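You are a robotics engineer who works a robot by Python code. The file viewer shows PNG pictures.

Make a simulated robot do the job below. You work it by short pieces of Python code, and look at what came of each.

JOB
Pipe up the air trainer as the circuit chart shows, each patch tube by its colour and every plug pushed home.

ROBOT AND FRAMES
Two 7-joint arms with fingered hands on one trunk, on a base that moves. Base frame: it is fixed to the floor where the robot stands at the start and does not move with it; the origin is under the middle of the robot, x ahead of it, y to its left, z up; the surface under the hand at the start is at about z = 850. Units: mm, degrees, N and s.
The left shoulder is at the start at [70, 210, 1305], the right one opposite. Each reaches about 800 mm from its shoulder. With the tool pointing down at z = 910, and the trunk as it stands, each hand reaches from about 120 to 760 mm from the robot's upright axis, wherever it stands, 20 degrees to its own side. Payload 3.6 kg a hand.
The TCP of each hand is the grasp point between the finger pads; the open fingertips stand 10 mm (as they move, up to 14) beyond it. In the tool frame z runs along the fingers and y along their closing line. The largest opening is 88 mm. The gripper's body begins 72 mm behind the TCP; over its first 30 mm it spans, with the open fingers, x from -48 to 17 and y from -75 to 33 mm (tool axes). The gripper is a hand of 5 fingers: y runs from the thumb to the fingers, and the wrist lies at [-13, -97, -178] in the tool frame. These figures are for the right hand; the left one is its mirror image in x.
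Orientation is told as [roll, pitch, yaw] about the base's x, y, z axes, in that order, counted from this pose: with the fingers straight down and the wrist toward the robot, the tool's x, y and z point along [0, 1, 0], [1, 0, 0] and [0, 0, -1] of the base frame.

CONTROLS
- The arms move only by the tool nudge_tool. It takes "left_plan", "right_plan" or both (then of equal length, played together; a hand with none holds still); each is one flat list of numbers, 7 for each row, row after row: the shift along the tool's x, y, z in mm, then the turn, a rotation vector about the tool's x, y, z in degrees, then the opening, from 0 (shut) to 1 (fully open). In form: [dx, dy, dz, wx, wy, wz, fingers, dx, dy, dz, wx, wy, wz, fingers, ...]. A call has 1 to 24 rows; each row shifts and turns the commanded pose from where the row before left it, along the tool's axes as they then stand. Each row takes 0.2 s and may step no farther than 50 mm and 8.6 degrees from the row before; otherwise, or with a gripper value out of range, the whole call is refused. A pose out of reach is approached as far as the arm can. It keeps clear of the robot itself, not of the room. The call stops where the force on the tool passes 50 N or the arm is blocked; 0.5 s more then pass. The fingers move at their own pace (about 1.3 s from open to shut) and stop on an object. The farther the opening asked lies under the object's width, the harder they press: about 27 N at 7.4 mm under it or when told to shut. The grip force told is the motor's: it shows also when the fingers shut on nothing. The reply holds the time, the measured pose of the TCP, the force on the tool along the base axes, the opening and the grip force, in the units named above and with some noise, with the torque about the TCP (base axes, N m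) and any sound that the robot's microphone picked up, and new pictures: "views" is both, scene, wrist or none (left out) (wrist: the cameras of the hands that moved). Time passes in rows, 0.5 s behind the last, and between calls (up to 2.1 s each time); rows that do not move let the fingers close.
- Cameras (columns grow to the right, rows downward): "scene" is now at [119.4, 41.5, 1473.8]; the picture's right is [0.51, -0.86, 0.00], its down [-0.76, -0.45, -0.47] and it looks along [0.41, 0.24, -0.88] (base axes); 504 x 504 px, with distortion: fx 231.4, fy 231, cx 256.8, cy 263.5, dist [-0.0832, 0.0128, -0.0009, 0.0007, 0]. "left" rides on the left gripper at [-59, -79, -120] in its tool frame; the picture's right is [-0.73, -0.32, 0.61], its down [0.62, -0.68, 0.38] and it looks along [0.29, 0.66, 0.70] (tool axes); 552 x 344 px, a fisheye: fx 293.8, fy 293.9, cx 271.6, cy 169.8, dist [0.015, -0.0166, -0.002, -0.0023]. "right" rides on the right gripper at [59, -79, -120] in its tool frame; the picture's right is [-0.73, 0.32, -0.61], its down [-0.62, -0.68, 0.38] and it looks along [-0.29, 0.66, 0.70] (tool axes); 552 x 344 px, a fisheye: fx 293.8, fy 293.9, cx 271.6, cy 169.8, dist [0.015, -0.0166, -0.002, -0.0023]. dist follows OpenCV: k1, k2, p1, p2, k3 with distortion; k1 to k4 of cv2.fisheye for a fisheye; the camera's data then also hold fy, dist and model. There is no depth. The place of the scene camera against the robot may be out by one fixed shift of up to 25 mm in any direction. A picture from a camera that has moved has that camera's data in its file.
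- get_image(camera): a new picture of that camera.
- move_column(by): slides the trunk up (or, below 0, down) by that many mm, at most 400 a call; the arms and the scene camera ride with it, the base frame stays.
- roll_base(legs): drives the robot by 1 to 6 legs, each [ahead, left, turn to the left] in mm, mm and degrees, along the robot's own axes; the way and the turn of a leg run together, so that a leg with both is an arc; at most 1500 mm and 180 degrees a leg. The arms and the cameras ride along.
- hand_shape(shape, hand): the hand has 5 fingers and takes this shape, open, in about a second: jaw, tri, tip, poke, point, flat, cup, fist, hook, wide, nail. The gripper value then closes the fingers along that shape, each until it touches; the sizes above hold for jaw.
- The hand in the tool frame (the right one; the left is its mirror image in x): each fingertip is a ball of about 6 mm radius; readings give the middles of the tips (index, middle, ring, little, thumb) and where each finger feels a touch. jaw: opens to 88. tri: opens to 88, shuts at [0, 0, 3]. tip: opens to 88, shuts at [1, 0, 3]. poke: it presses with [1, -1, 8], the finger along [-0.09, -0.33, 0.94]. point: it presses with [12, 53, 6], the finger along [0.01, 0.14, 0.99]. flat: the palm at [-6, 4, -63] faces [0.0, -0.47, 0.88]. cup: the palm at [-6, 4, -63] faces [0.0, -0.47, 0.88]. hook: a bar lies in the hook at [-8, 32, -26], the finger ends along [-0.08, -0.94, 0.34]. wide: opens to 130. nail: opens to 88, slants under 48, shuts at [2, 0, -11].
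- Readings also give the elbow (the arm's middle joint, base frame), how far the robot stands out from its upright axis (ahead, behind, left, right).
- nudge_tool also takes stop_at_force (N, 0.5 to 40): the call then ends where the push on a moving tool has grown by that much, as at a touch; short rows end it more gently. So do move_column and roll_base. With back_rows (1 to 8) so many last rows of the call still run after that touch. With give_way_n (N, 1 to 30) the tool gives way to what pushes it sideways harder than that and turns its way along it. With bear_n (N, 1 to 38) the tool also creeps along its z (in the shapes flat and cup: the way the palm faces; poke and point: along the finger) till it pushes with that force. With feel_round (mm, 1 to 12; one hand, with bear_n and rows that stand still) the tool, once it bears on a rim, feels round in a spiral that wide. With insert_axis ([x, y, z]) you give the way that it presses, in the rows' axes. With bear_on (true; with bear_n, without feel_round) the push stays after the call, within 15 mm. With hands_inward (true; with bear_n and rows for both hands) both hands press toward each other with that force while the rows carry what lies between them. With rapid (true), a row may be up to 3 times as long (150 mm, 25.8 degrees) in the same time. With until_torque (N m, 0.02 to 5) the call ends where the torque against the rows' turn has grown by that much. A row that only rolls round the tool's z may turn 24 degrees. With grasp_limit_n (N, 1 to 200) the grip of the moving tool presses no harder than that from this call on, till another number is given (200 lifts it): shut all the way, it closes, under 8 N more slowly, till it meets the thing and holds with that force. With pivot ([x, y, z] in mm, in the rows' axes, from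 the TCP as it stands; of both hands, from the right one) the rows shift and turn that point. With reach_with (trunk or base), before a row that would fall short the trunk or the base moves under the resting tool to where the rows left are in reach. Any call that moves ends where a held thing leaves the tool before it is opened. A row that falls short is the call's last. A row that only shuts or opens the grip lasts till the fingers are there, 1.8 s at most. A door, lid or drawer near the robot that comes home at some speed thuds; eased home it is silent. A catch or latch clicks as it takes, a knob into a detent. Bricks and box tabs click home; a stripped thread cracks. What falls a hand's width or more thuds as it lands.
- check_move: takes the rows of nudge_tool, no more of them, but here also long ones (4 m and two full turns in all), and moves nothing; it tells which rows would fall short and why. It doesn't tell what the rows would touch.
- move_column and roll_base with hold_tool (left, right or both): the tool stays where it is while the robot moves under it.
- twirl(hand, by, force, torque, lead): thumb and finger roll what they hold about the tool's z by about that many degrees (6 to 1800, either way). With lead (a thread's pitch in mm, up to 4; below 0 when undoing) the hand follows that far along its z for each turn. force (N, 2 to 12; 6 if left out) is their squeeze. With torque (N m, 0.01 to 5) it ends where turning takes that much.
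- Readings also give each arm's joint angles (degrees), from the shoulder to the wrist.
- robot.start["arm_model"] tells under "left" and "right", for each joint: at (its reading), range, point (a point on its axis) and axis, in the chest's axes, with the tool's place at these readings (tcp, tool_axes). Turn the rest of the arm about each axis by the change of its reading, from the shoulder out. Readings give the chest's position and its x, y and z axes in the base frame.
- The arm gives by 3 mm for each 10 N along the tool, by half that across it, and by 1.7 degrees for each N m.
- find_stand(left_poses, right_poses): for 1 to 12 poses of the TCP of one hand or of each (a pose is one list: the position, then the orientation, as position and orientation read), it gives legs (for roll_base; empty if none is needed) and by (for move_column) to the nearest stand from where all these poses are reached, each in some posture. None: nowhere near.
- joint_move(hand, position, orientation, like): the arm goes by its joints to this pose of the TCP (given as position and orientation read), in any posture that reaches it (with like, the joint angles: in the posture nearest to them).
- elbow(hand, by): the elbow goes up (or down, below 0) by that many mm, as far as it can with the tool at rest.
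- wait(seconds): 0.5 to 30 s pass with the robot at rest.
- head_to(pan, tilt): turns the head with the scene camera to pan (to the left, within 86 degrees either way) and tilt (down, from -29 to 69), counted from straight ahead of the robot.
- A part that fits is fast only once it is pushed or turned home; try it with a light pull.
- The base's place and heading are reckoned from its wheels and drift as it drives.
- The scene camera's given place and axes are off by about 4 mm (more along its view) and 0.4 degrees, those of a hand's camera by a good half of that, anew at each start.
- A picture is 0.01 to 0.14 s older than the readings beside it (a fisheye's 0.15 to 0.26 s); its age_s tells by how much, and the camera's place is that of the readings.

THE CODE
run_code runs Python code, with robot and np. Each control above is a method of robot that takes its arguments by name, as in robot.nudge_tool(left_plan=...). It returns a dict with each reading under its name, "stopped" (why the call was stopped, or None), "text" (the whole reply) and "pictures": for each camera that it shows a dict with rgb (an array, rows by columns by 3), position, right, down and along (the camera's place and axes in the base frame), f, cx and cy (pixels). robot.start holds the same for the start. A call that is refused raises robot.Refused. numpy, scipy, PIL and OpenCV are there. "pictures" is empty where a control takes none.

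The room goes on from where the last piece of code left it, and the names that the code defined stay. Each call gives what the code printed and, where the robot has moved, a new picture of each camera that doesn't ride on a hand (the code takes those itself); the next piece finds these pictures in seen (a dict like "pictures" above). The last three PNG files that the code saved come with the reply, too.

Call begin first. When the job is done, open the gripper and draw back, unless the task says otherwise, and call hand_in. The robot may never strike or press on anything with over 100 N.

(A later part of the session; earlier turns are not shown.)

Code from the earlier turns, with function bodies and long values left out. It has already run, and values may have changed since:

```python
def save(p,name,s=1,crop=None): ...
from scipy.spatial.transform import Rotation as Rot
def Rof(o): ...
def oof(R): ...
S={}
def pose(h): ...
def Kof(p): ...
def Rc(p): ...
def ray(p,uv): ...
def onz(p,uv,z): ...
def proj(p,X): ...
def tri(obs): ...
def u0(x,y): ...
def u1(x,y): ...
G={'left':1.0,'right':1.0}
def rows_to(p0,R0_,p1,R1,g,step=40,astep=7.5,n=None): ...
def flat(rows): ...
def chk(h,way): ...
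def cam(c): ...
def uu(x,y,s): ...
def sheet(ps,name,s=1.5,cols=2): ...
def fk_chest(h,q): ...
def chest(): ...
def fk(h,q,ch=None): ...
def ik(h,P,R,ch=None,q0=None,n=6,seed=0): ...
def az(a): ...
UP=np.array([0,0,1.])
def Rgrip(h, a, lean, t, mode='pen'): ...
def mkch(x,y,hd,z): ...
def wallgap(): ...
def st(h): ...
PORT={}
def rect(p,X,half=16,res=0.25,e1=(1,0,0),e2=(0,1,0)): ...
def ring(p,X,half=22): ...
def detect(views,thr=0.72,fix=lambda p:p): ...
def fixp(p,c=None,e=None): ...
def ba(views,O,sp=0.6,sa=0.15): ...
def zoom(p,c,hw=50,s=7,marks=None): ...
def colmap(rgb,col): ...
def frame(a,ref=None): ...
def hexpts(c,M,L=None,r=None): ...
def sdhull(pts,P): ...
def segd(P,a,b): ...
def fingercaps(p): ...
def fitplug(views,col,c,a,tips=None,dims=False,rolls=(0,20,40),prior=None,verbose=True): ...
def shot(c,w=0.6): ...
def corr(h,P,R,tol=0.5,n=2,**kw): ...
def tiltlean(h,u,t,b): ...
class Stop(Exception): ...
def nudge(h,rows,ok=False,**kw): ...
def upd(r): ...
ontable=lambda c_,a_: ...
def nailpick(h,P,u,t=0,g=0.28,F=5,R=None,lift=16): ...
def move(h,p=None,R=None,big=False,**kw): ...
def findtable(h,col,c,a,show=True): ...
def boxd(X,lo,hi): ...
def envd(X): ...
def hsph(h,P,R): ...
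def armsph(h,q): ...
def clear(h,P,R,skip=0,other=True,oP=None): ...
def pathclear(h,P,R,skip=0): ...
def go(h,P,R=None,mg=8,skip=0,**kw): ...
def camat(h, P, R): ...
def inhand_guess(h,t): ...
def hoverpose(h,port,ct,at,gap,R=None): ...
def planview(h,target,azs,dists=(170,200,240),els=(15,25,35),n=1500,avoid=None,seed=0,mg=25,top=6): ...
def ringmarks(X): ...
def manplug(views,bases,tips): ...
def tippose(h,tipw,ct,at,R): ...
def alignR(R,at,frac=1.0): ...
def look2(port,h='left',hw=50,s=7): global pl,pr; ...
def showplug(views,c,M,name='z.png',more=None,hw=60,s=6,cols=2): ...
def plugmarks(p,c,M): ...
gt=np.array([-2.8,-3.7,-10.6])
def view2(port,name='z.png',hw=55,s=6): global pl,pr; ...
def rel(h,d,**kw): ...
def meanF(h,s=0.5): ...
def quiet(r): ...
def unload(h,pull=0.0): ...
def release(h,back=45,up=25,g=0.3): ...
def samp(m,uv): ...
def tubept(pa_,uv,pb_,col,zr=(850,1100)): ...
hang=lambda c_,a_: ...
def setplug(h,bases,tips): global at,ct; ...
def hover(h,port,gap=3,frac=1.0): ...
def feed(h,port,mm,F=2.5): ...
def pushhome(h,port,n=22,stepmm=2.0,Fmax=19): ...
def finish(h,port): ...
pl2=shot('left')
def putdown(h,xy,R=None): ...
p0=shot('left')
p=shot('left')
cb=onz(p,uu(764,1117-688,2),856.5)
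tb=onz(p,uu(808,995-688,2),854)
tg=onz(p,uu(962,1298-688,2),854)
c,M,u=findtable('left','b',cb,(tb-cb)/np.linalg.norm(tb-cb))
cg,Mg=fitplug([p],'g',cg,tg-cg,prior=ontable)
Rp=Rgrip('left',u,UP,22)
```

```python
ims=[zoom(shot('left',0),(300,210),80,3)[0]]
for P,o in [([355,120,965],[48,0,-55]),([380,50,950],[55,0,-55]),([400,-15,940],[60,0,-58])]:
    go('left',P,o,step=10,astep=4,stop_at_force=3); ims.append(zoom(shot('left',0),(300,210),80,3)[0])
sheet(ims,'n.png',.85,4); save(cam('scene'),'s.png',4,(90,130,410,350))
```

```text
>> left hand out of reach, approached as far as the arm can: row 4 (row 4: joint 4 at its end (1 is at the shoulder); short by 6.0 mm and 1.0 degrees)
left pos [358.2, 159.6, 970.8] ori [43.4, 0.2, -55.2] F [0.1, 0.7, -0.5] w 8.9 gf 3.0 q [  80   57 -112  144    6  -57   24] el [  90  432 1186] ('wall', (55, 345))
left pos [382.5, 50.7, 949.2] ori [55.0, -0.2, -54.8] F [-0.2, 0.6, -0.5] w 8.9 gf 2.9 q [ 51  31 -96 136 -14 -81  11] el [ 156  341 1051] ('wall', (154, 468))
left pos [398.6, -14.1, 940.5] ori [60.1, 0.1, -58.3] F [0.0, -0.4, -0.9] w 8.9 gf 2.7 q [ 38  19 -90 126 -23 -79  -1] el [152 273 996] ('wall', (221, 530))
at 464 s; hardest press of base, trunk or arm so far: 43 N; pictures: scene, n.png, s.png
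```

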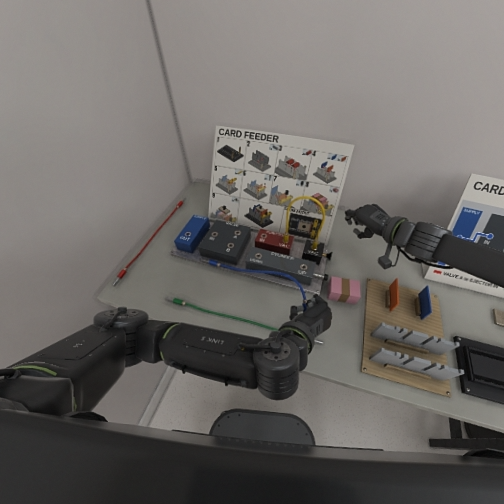

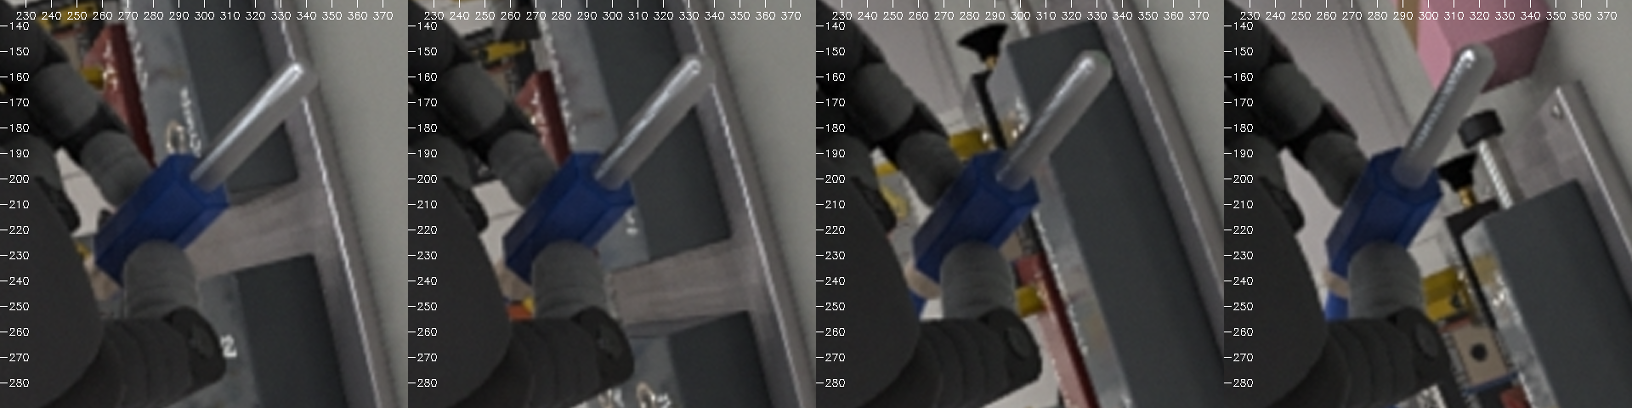

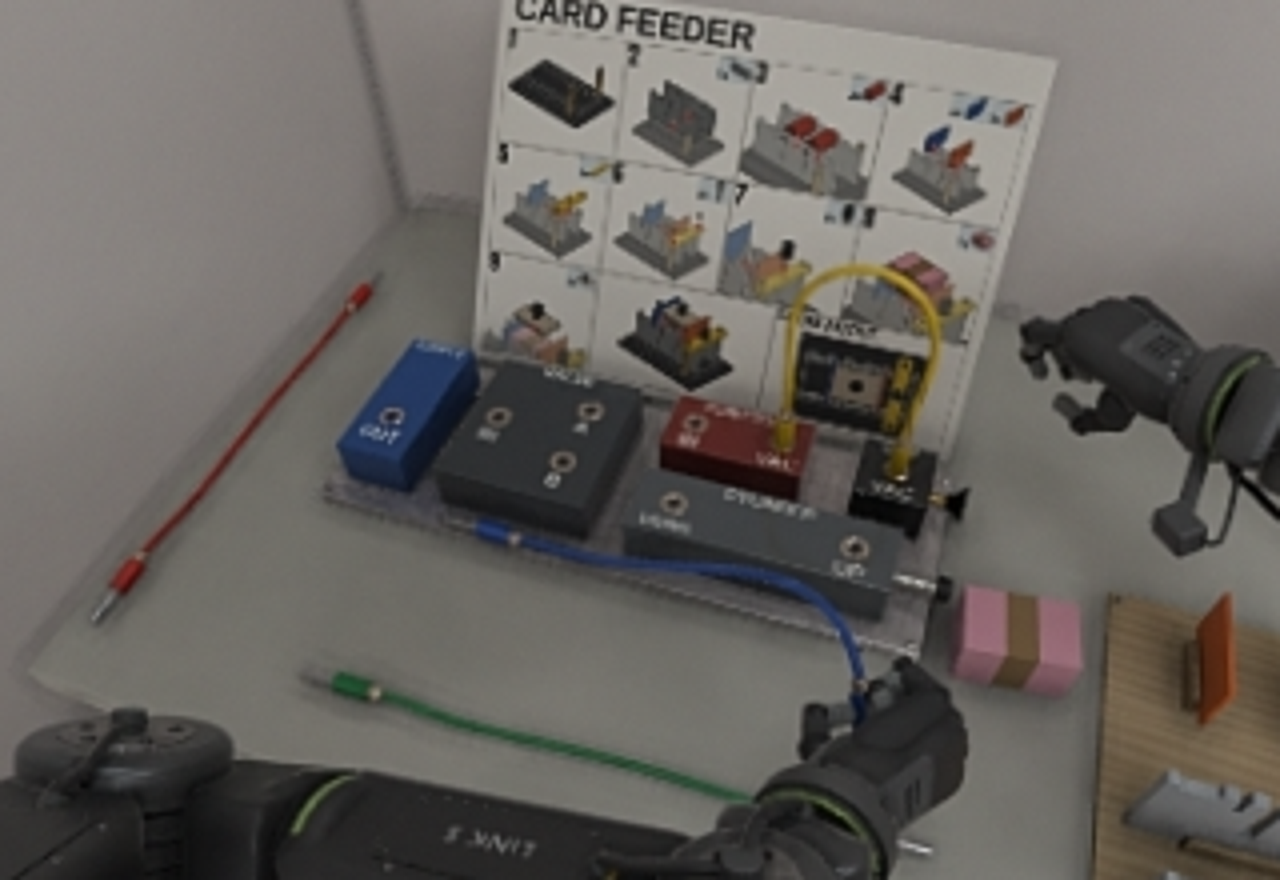

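```python
G['right']=0.35; nudge('right',[[0]*6+[.35]])
YA=np.array([PORT['EVAC']+UP*z for z in range(20,170,20)]+[PORT['CUP']+UP*z for z in range(20,170,20)]+[(PORT['EVAC']+PORT['CUP'])/2+UP*170])
AV=[YA]
_clear=clear
def clear(h,P,R,skip=0,other=True,oP=None):
    out=_clear(h,P,R,skip,other,oP); X,r=hsph(h,np.array(P,float),R); A=np.vstack(AV)
    out['tubes']=float((np.linalg.norm(X[:,None]-A[None],axis=2)-r[:,None]).min()-5); return out
go('right',[580,-110,1050],[-12,-12,55]); go('right',[520,-40,1090],[-10,0,45])
go('right',[520,90,1070],[-10,0,35]); pa=shot('right')
go('right',[450,90,1050],[-10,0,35]); pb=shot('right'); sheet([pa,pb],'q.png',2,1)
```

```text
right pos [580.5, -112.5, 1050.1] ori [-12.0, -12.1, 55.0] F [-0.2, -0.5, 0.4] w 30.7 gf 0.1 q [ 102   70 -109  123 -126   41 -147] el [ 367 -468 1245] 
right pos [516.5, -36.2, 1090.0] ori [-10.3, 0.4, 44.9] F [0.0, -0.2, 0.5] w 30.7 gf 0.0 q [ 107   49 -102  124 -116   69 -126] el [ 423 -381 1293] 
right pos [523.8, 88.0, 1070.7] ori [-10.0, -0.1, 35.1] F [0.0, -0.2, 0.1] w 30.7 gf 0.0 q [ 109   21 -109  104 -116   70 -107] el [ 440 -236 1318] 
right pos [449.6, 90.9, 1048.5] ori [-10.0, -0.2, 35.1] F [-0.4, -0.5, -0.1] w 30.7 gf 0.0 q [ 114   15 -115  116 -117   70  -89] el [ 432 -208 1347]
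at 472 s; hardest press of base, trunk or arm so far: 43 N; pictures: scene, q.png
```

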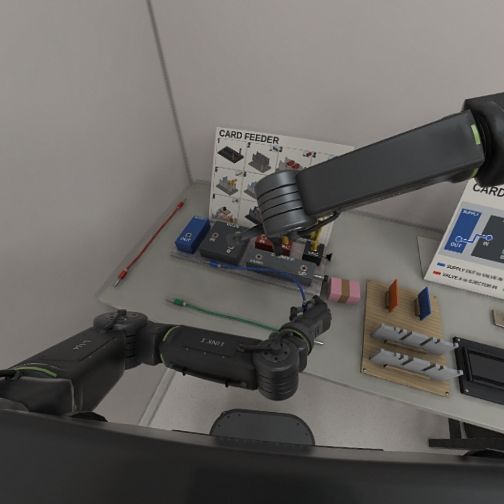

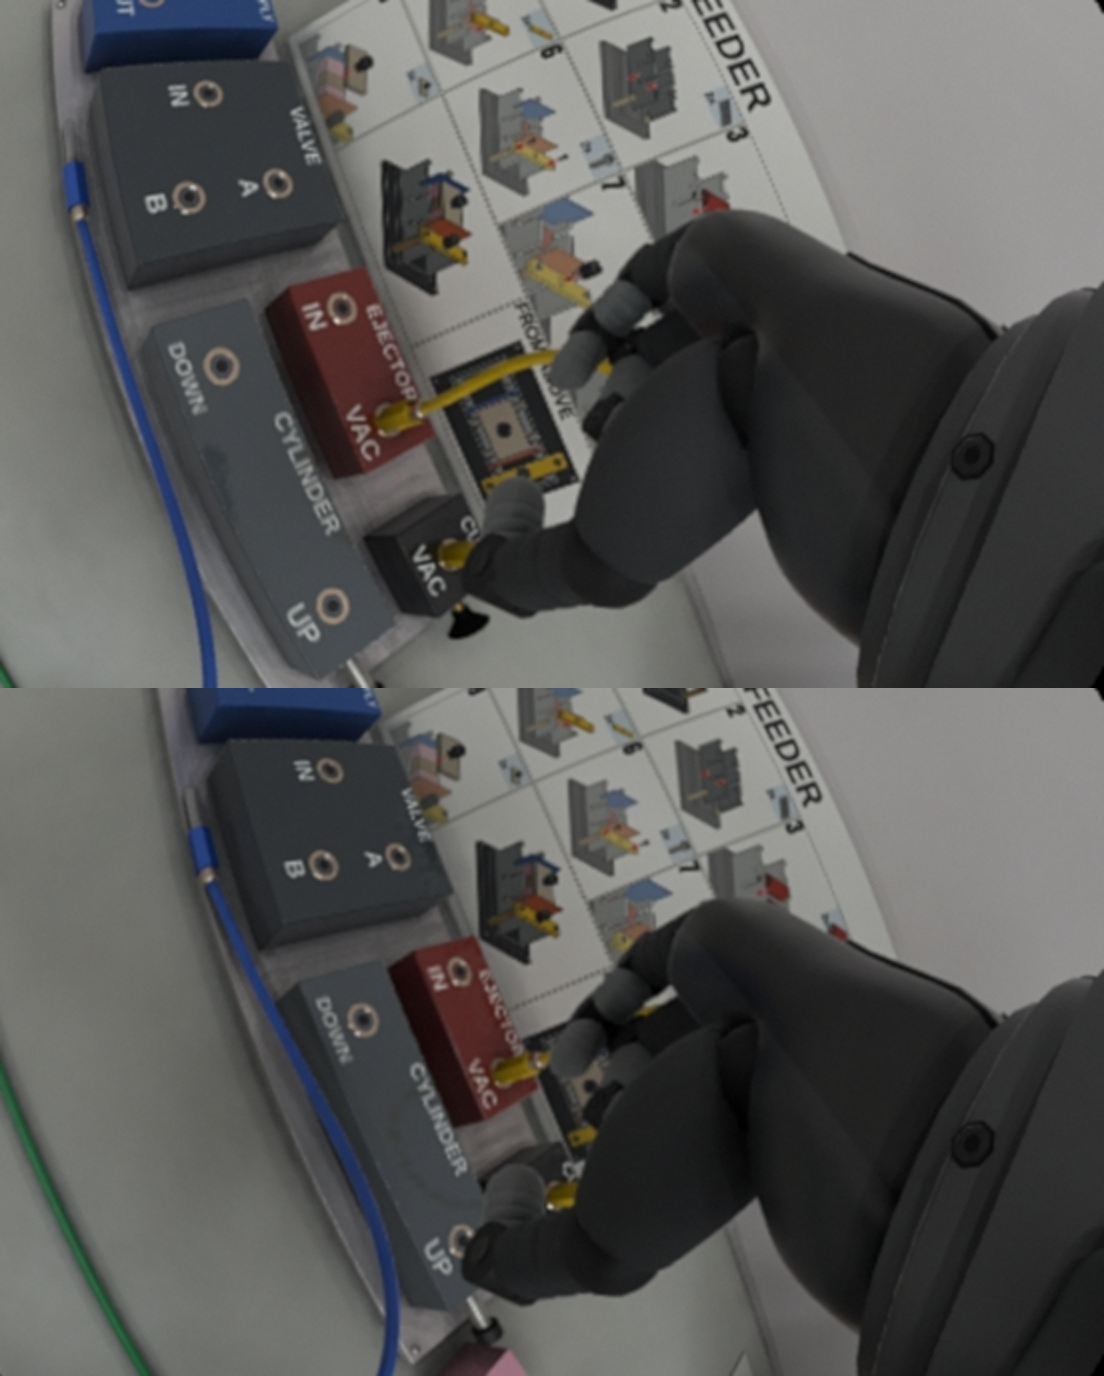

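```python
TP_=[]
for uv in [(83,225),(100,290),(120,360),(143,425),(166,490),(187,555),(201,620),(208,680)]:
    X,v=tubept(pa,uu(*uv,2),pb,'b',(851,1000)); TP_.append(X); print(X,round(v))
Pl,Rl=pose('left'); print('left grip',Pl+Rl@gt, S['left_grip_width'],S.get('left_touch'))
```

```text
[460.78 253.77 865.64] 49
[463.17 210.09 882.07] 57
[464.1  170.03 897.72] 56
[464.73 136.97 912.93] 50
[463.85 107.72 925.91] 50
[460.47  81.57 939.4 ] 48
[453.18  58.97 953.04] 50
[444.44  39.3  960.  ] 51
left grip [386.55 -14.73 943.36] 8.9 [[-2.3, 4.8, -11.2], None, None, None, [-2.2, -9.3, -10.2]]
at 472 s; hardest press of base, trunk or arm so far: 43 N; pictures: none, as the robot has not moved
```

```python
def Rz(a): return Rot.from_euler('z',a,degrees=True).as_matrix()
def tubepinch(h,Xp,Rr,curve=None,back=45):
    sx=1 if h=='right' else -1
    Pr=Xp-Rr@np.array([1.5*sx,0,-13]); print(Pr,oof(Rr),{k:round(v) for k,v in clear(h,Pr,Rr).items()})
    G[h]=0.35; nudge(h,[[0]*6+[.35]])
    go(h,Pr-Rr[:,2]*back,Rr,step=20); corr(h,Pr-Rr[:,2]*back,Rr,n=1)
    go(h,Pr,Rr,step=10,mg=2); corr(h,Pr,Rr,n=1)
    p=shot(h); i0=zoom(p,proj(p,Xp),80,4,[(proj(p,curve),(0,255,255)),(proj(p,Xp),(255,0,0))])[0]
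    G[h]=0; nudge(h,[[0]*6+[0]]*3,grasp_limit_n=5); print(S[h+'_fingertips'][0],S[h+'_fingertips'][4],S.get(h+'_touch'))
    p=shot(h); sheet([i0,zoom(p,proj(p,Xp),80,4)[0]],'n.png',1)
a=TP_[3]-TP_[5]; a/=np.linalg.norm(a); Rr=Rz(15)@Rgrip('right',a,UP,24)
chk('right',[(TP_[4]+[0,0,40],Rr),(TP_[4]-[0,0,13],Rr)])
tubepinch('right',TP_[4],Rr,TP_)
```

```text
every row is in reach
right fingertips at the last pose, as now bent (base frame): [[484.0, 111.0, 925.0], [462.0, 100.0, 953.0], [461.0, 86.0, 960.0], [462.0, 76.0, 966.0], [442.0, 104.0, 925.0]]
[464.19 105.92 912.95] [-1.48  0.   10.61] {'table': 59, 'trainer': 18, 'card': 172, 'wall': 413, 'back': 305, 'pink': 130, 'board': 206, 'chart': 416, 'other': 51, 'tubes': 85}
right pos [462.6, 104.7, 958.1] ori [-1.2, 0.3, 10.4] F [-0.7, -0.1, -0.2] w 30.7 gf 0.1 q [ 103    7 -121  105 -122   73  -62] el [ 439 -165 1287] 
right pos [464.6, 105.6, 910.6] ori [-1.6, -0.2, 10.6] F [0.2, -0.6, 0.2] w 30.7 gf 0.0 q [  97    5 -125  101 -127   71  -60] el [ 436 -152 1254] 
[4.4, 4.2, -10.9] [2.3, -10.5, -11.1] None
at 481 s; hardest press of base, trunk or arm so far: 43 N; pictures: scene, n.png
```

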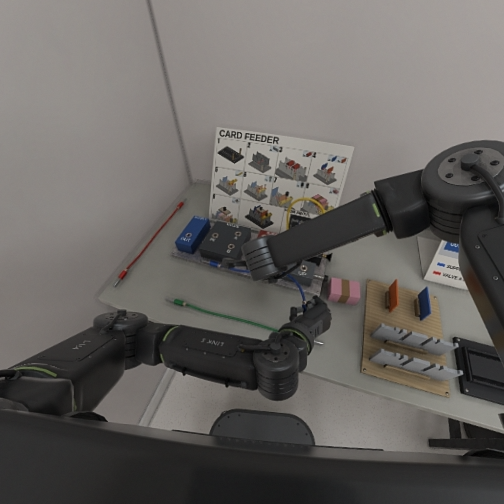

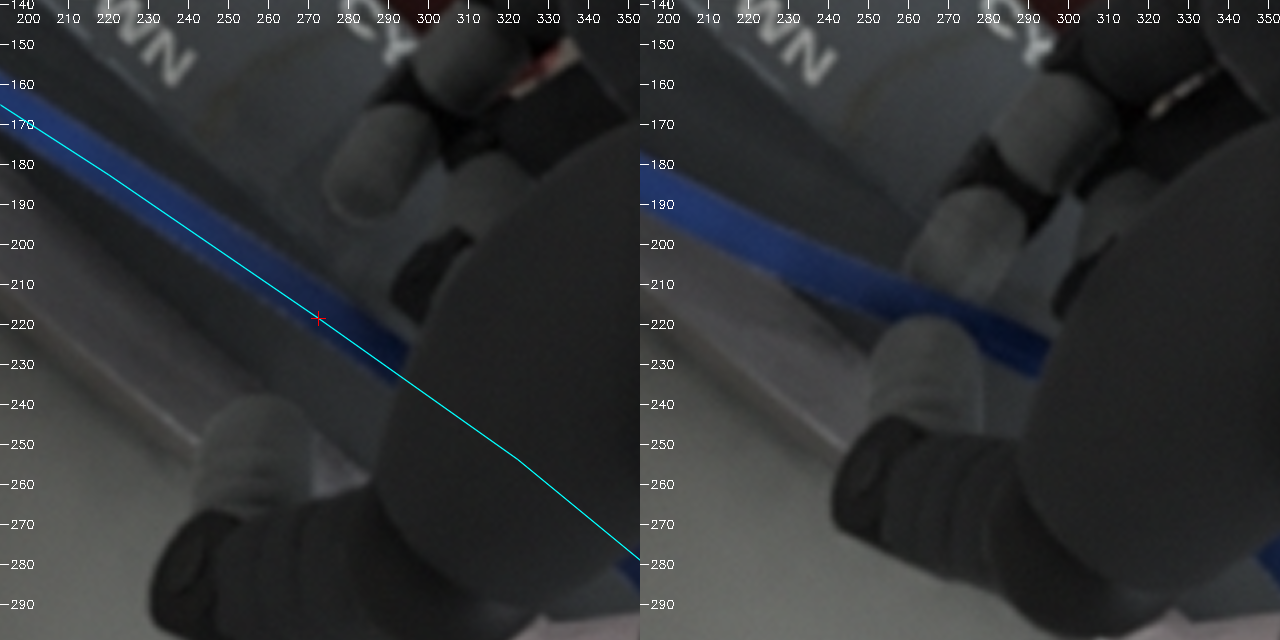

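```python
go('right',[455,100,1000],Rr,step=12); go('right',[430,70,1060],[8,0,15],step=12,astep=3)
G['left']=0.4; nudge('left',[[0]*6+[.4]]); upd(robot.wait(seconds=1))
move('left',d=az(212)*35,step=8,ok=True)
go('right',[470,130,1105],[8,0,15],step=10)
upd(robot.wait(seconds=3))
pl=shot('left'); pr=shot('right',0); sheet([pl,pr],'q.png',2,1); save(cam('scene'),'s.png',4,(90,130,410,350))
```

```text
right pos [454.5, 101.8, 1001.7] ori [-1.6, 0.2, 10.5] F [-0.6, -0.6, -0.3] w 0.0 gf 5.0 q [ 109    8 -119  109 -116   74  -63] el [ 432 -171 1322] 
right pos [429.3, 69.8, 1060.0] ori [7.8, 0.1, 15.2] F [0.2, -0.1, -0.3] w 0.0 gf 5.2 q [ 120   20 -118  125 -116   67  -60] el [ 427 -240 1370] 
left pos [367.9, -32.5, 941.0] ori [60.1, 0.0, -58.2] F [0.5, 0.0, -0.3] w 35.2 gf 0.0 q [ 27  17 -86 128 -30 -79  -8] el [111 244 964] ('wall', (246, 544))
right pos [470.9, 128.6, 1104.4] ori [7.8, 0.0, 15.1] F [0.3, -0.3, -0.9] w 0.0 gf 4.7 q [ 121   14 -114  107 -106   64  -73] el [ 416 -206 1378]
at 501 s; hardest press of base, trunk or arm so far: 43 N; pictures: scene, q.png, s.png
```

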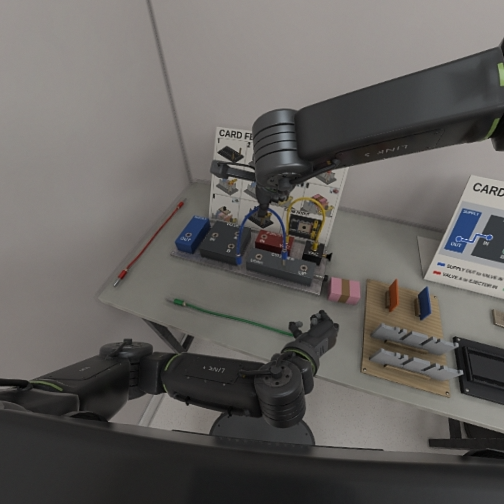

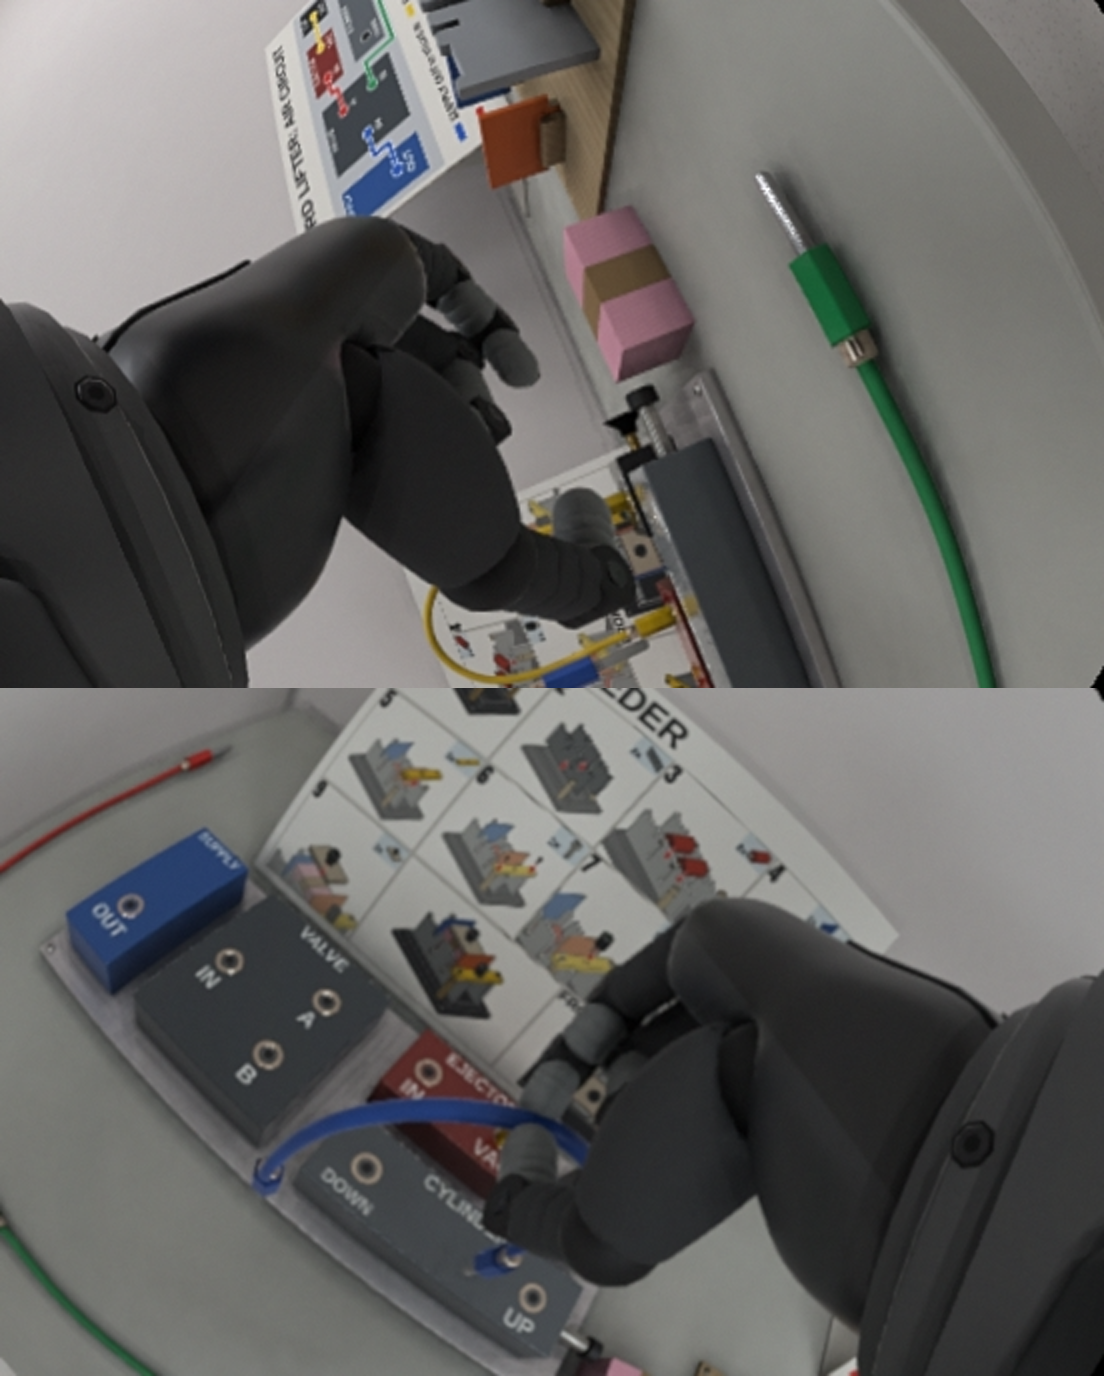

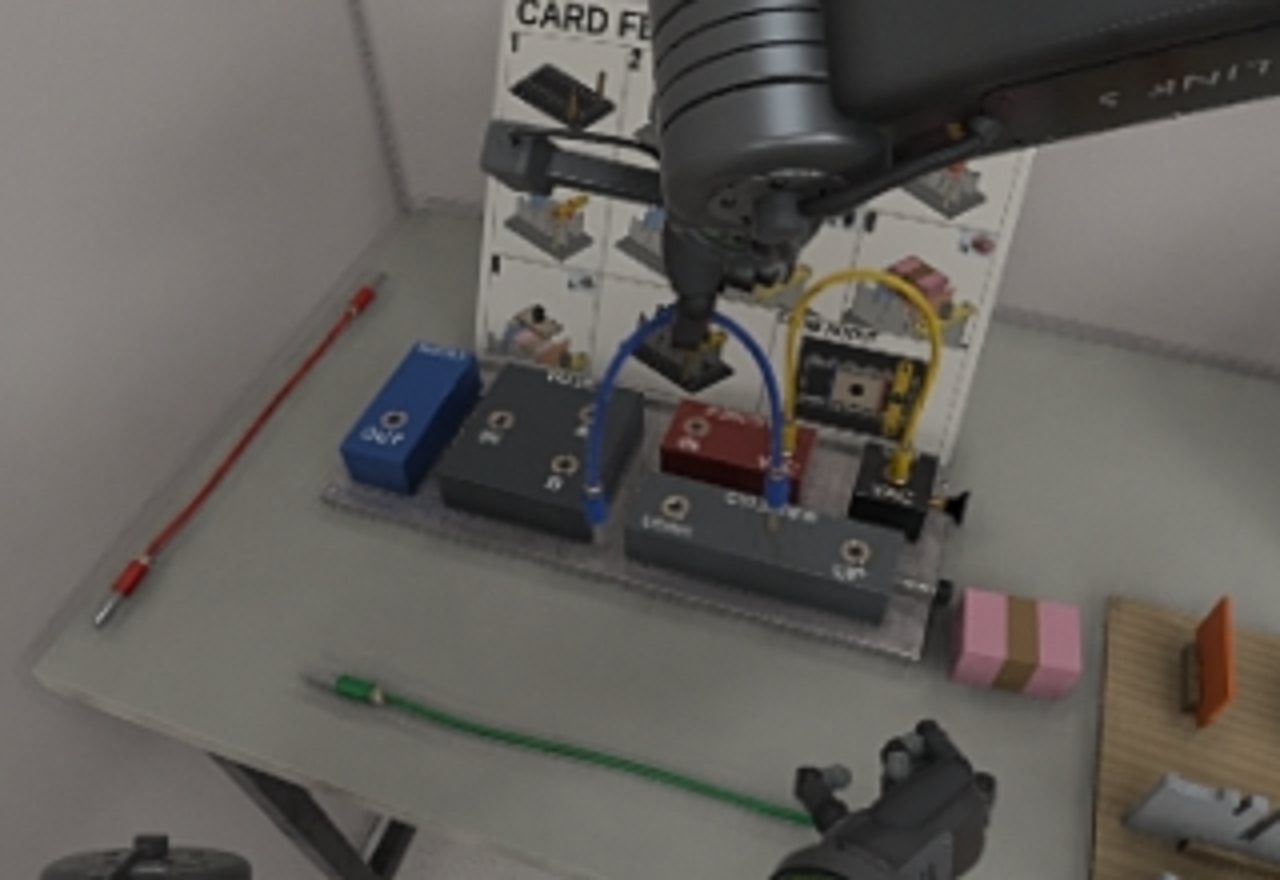

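```python
q0=np.array(S['right_joint angles'])
for P in([520,335,1075],[520,360,1050]):
  for o in([8,0,15],[10,-20,25],[20,-20,25],[20,-35,25],[15,-35,35],[10,-45,35]):
    q,e,m=ik('right',np.array(P,float),Rof(o),q0=q0); print(P,o,'err %.1f jm %.0f'%(e,m),q.round())
r=robot.find_stand(right_poses=[[520,335,1075,10,-20,25],[520,365,1050,10,-20,25]],left_poses=[[512,396,915,62,0,-65],[546,318,915,62,0,-65]]); print(r['text'])
```

```text
[520, 335, 1075] [8, 0, 15] err 12.5 jm 0 [  92.  -23.  -90.   37. -121.   67. -106.]
[520, 335, 1075] [10, -20, 25] err 0.1 jm 8 [  92.  -15. -100.   58. -139.   59.  -90.]
[520, 335, 1075] [20, -20, 25] err 0.0 jm 14 [  93.   -9. -102.   65. -141.   50.  -81.]
[520, 335, 1075] [20, -35, 25] err 0.1 jm 7 [ 103.  -14. -124.   71. -157.   50.  -48.]
[520, 335, 1075] [15, -35, 35] err 0.1 jm 4 [ 102.  -11. -122.   72. -160.   43.  -55.]
[520, 335, 1075] [10, -45, 35] err 0.3 jm 0 [ 108.  -19. -135.   72. -164.   53.  -39.]
[520, 360, 1050] [8, 0, 15] err 29.3 jm 0 [  88.  -23.  -90.   38. -126.   62. -103.]
[520, 360, 1050] [10, -20, 25] err 0.1 jm 1 [  88.  -22. -100.   45. -141.   54.  -94.]
[520, 360, 1050] [20, -20, 25] err 0.1 jm 7 [  89.  -16. -102.   53. -142.   46.  -83.]
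[520, 360, 1050] [20, -35, 25] err 0.1 jm 4 [  97.  -19. -124.   60. -157.   47.  -50.]
[520, 360, 1050] [15, -35, 35] err 0.1 jm 4 [  97.  -16. -123.   61. -160.   40.  -56.]
[520, 360, 1050] [10, -45, 35] err 3.1 jm 0 [ 100.  -23. -134.   62. -164.   50.  -44.]
legs: [[75.0, 75.0, 0.0]]
by: 0.0
at 504 s; hardest press of base, trunk or arm so far: 43 N; pictures: scene
```

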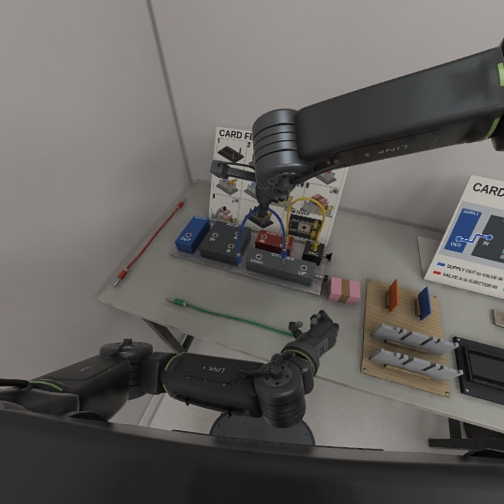

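```python
Rh=Rof([22,-18,22])
chk('right',[([520,200,1120],Rh),([520,325,1110],Rh),([520,330,1070],Rh),([520,350,1045],Rh)])
go('right',[525,200,1125],Rh,step=10,astep=3)
go('left',[395,60,935],[60,0,-62]); go('left',[400,220,935],[60,0,-65]); go('left',[410,350,945],[58,0,-68])
go('right',[520,320,1120],Rh,step=8)
upd(robot.wait(seconds=3))
pl=shot('left'); pr=shot('right',0); sheet([pl,pr],'q.png',2,1)
```

```text
every row is in reach
right fingertips at the last pose, as now bent (base frame): [[521.0, 351.0, 1058.0], [516.0, 323.0, 1084.0], [520.0, 307.0, 1085.0], [523.0, 297.0, 1084.0], [510.0, 344.0, 1053.0]]
right pos [525.7, 201.4, 1124.8] ori [22.3, -17.9, 21.7] F [0.3, 0.1, -0.7] w 0.0 gf 5.4 q [ 113   14 -114  100 -136   51  -63] el [ 434 -202 1343] 
left pos [395.8, 61.4, 933.8] ori [60.2, 0.1, -62.0] F [-0.4, 0.1, 0.2] w 35.2 gf 0.2 q [ 25  34 -73 131 -19 -60 -13] el [ 64 322 992] ('wall', (162, 443))
left pos [398.9, 218.3, 935.0] ori [60.0, -0.1, -64.9] F [-0.2, 0.0, 0.7] w 35.2 gf 0.1 q [ 28  63 -64 129  -5 -29  -8] el [  -6  417 1098] ('wall', (58, 278))
left pos [409.4, 349.7, 945.1] ori [58.0, -0.2, -67.8] F [-0.3, 0.3, -0.1] w 35.2 gf 0.1 q [ 59  77 -90 112  20   0 -19] el [ -21  444 1184] ('wall', (30, 137))
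right pos [520.4, 318.1, 1120.9] ori [22.1, -18.4, 21.7] F [0.5, 0.0, -1.3] w 0.0 gf 5.3 q [ 102   -5 -105   72 -132   52  -76] el [ 409 -100 1292]
at 526 s; hardest press of base, trunk or arm so far: 43 N; pictures: scene, q.png
```

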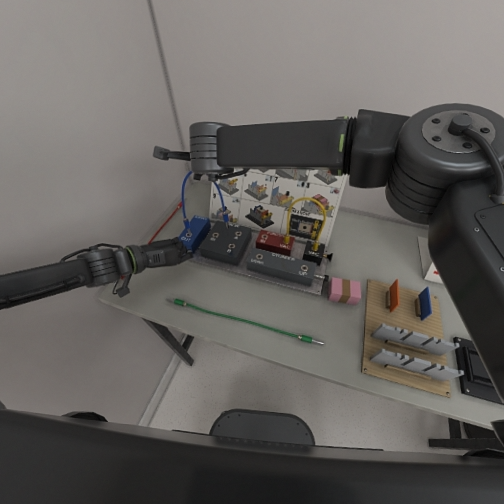

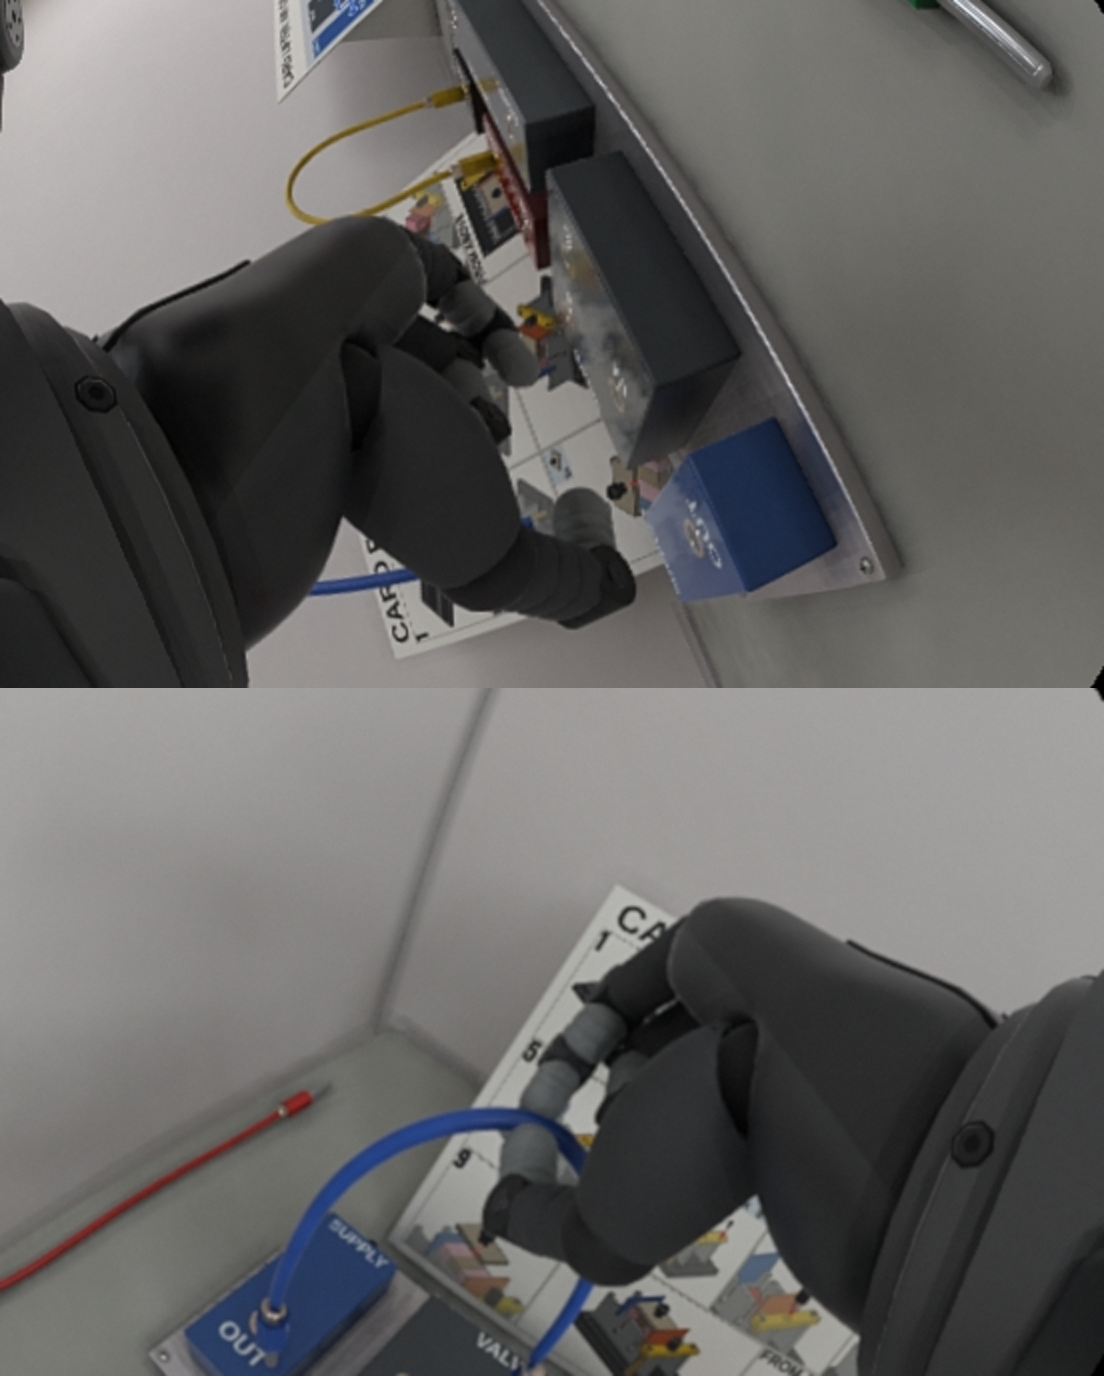

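```python
def aim(h,target,R,px,dist):
    R=Rof(R) if np.shape(R)==(3,) else R
    q=camat(h,np.zeros(3),R); return np.array(target)-ray(q,px)*dist-q['position'],R
P,R=aim('left',PORT['OUT']+[0,0,35],[55,0,-62],(385,175),185); print(P,{k:round(v) for k,v in clear('left',P,R).items()})
go('left',P,R,step=20)
pl=shot('left',1); pr=shot('right',0); sheet([pl,pr],'q.png',2,1)
```

```text
[ 494.91  398.68 1005.55] {'table': 148, 'trainer': 96, 'card': 177, 'wall': 110, 'back': 273, 'pink': 415, 'board': 486, 'chart': 673, 'other': 70, 'tubes': 258}
left pos [495.2, 400.1, 1006.3] ori [54.9, -0.1, -62.4] F [0.7, 0.2, -0.5] w 35.2 gf 0.0 q [ 106   62 -132   97   30    4   -4] el [  68  440 1257] ('wall', (44, 112))
at 534 s; hardest press of base, trunk or arm so far: 43 N; pictures: scene, q.png
```

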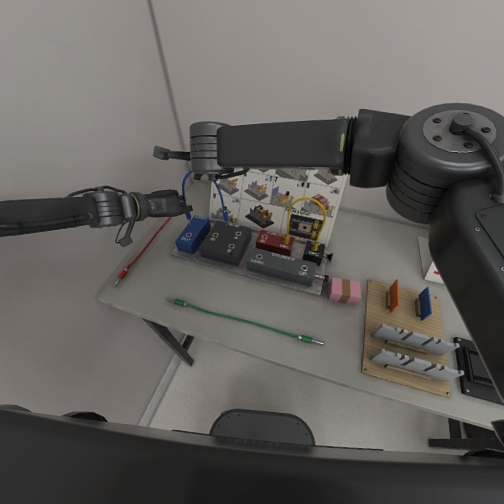

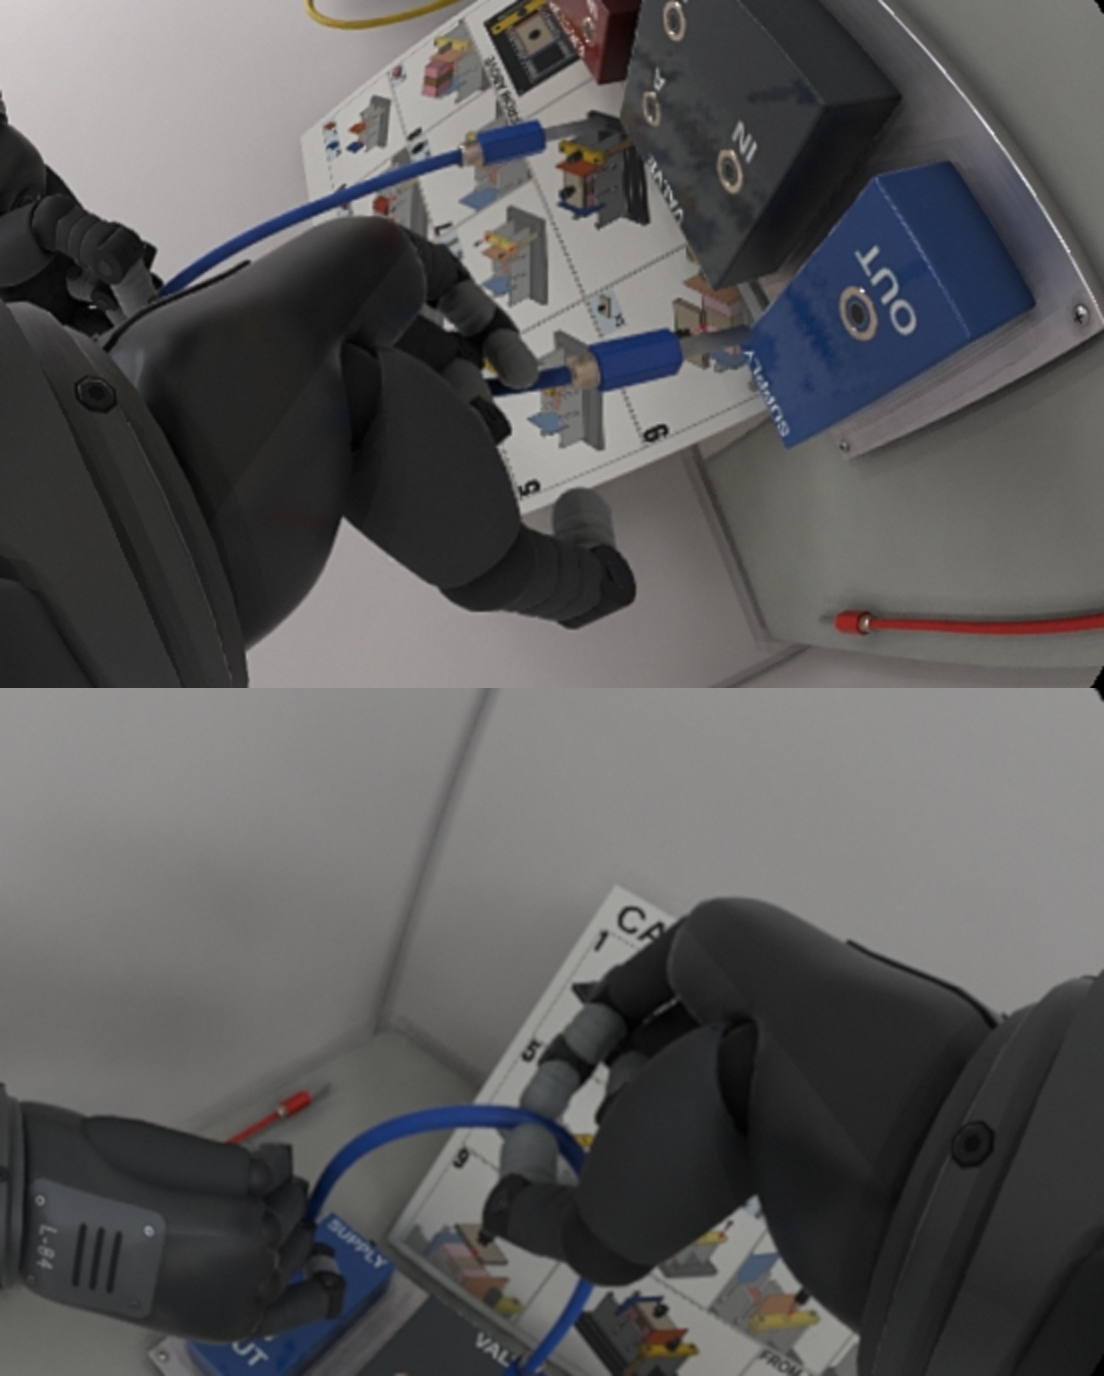

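```python
pl0=pl
go('left',[430,395,1010],[55,0,-62],step=15)
upd(robot.wait(seconds=2))
pl=shot('left'); pr=shot('right',0)
X,e=tri([(pl0,uu(638,361,2)),(pr,uu(272,1335-688,2))]); print(X,e)
c,M=fitplug([pl],'b',X,-UP,prior=lambda c_,a_:np.r_[(a_+UP)*60,(c_-X)*.3])
showplug([pl,pr],c,M,more=ringmarks(PORT['OUT']),hw=60,s=6)
```

```text
left pos [430.5, 394.3, 1009.9] ori [54.9, 0.2, -61.8] F [0.0, 0.6, 0.5] w 35.2 gf 0.0 q [ 116   73 -142  111   26    0   -6] el [   1  445 1260] ('wall', (31, 111))
[483.63 373.29 977.77] [13.7, 13.7]
fit cost 0.0029 c [484.45 366.1  974.71] a [ 0.    0.04 -1.  ] az 88.5 el -87.6 dims [26.    6.93]
model base px [324.6 176. ] tip px [359.2 166. ]
model base px [135.2 320.7] tip px [134.2 331.3]
at 541 s; hardest press of base, trunk or arm so far: 43 N; pictures: scene, z.png
```

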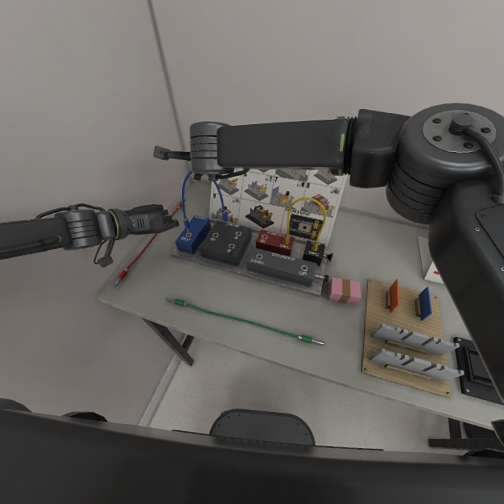

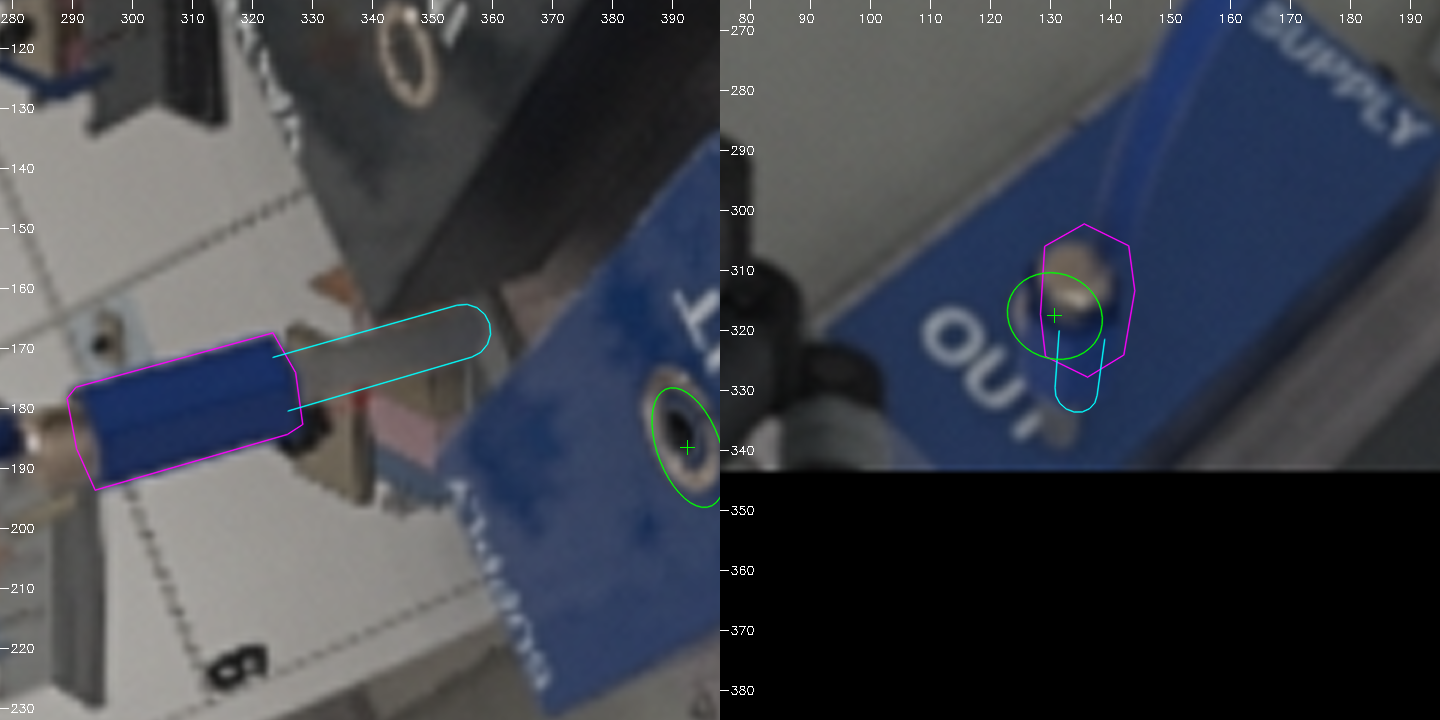

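```python
for p in(pl0,pl,pl2):
    for n in('OUT','IN'):
        o=ring(p,PORT[n])
        if o is not None: print(n,round(o[1],2),o[2])
T,e=tri([(pl,(359.5,166)),(pr,(132,338.5))]); Fe,e2=tri([(pl,(285,186.5)),(pr,(134,312))]); print('tip',T,e,'ferrule',Fe,e2)
```

```text
OUT 0.97 [-1.75  0.5   0.  ]
IN 0.93 [-1.75  1.75  0.  ]
OUT 0.83 [-0.25 -2.5   0.  ]
IN 0.91 [ 0.25 -2.5   0.  ]
OUT 0.95 [-1.75 -2.25  0.  ]
tip [478.52 365.97 932.98] [3.1, 3.1] ferrule [480.04 364.4  993.42] [1.3, 1.3]
at 541 s; hardest press of base, trunk or arm so far: 43 N; pictures: none, as the robot has not moved
```

```python
PORT['OUT']=PORT['OUT']+[-1,-0.7,0]
def relm(h,d,step=4,**kw):
    d=np.array(d,float); n=max(1,int(np.ceil(np.linalg.norm(d)/step))); R=pose(h)[1]
    return nudge(h,[list(R.T@d/n)+[0,0,0,G[h]]]*n,**kw)
relm('right',PORT['OUT']+[0,0,7]-[479.5,365.3,933.3],3); st('right')
upd(robot.wait(seconds=4))
def dangleview(port,n=2,hw=45,s=8):
    global pl,pr
    ims=[]
    for k in range(n):
        pl=shot('left'); pr=shot('right',0)
        for p in(pl,pr):
            mk=ringmarks(port)(p)+[(proj(p,[port+UP*z for z in(3,60)]),(0,255,255))]+[(proj(p,port+UP*z),(255,255,0)) for z in(10,20,30,60)]
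            ims.append(zoom(p,proj(p,port+UP*22),hw,s,mk)[0])
    sheet(ims,'z.png',1)
dangleview(PORT['OUT'])
```

```text
right pos [541.1, 343.7, 1095.1] ori [22.0, -18.2, 22.1] F [-0.1, -0.2, 0.3] w 0.0 gf 5.0 q [  91  -10  -95   58 -139   51  -88] el [ 397  -76 1239]
at 553 s; hardest press of base, trunk or arm so far: 43 N; pictures: scene, z.png
```

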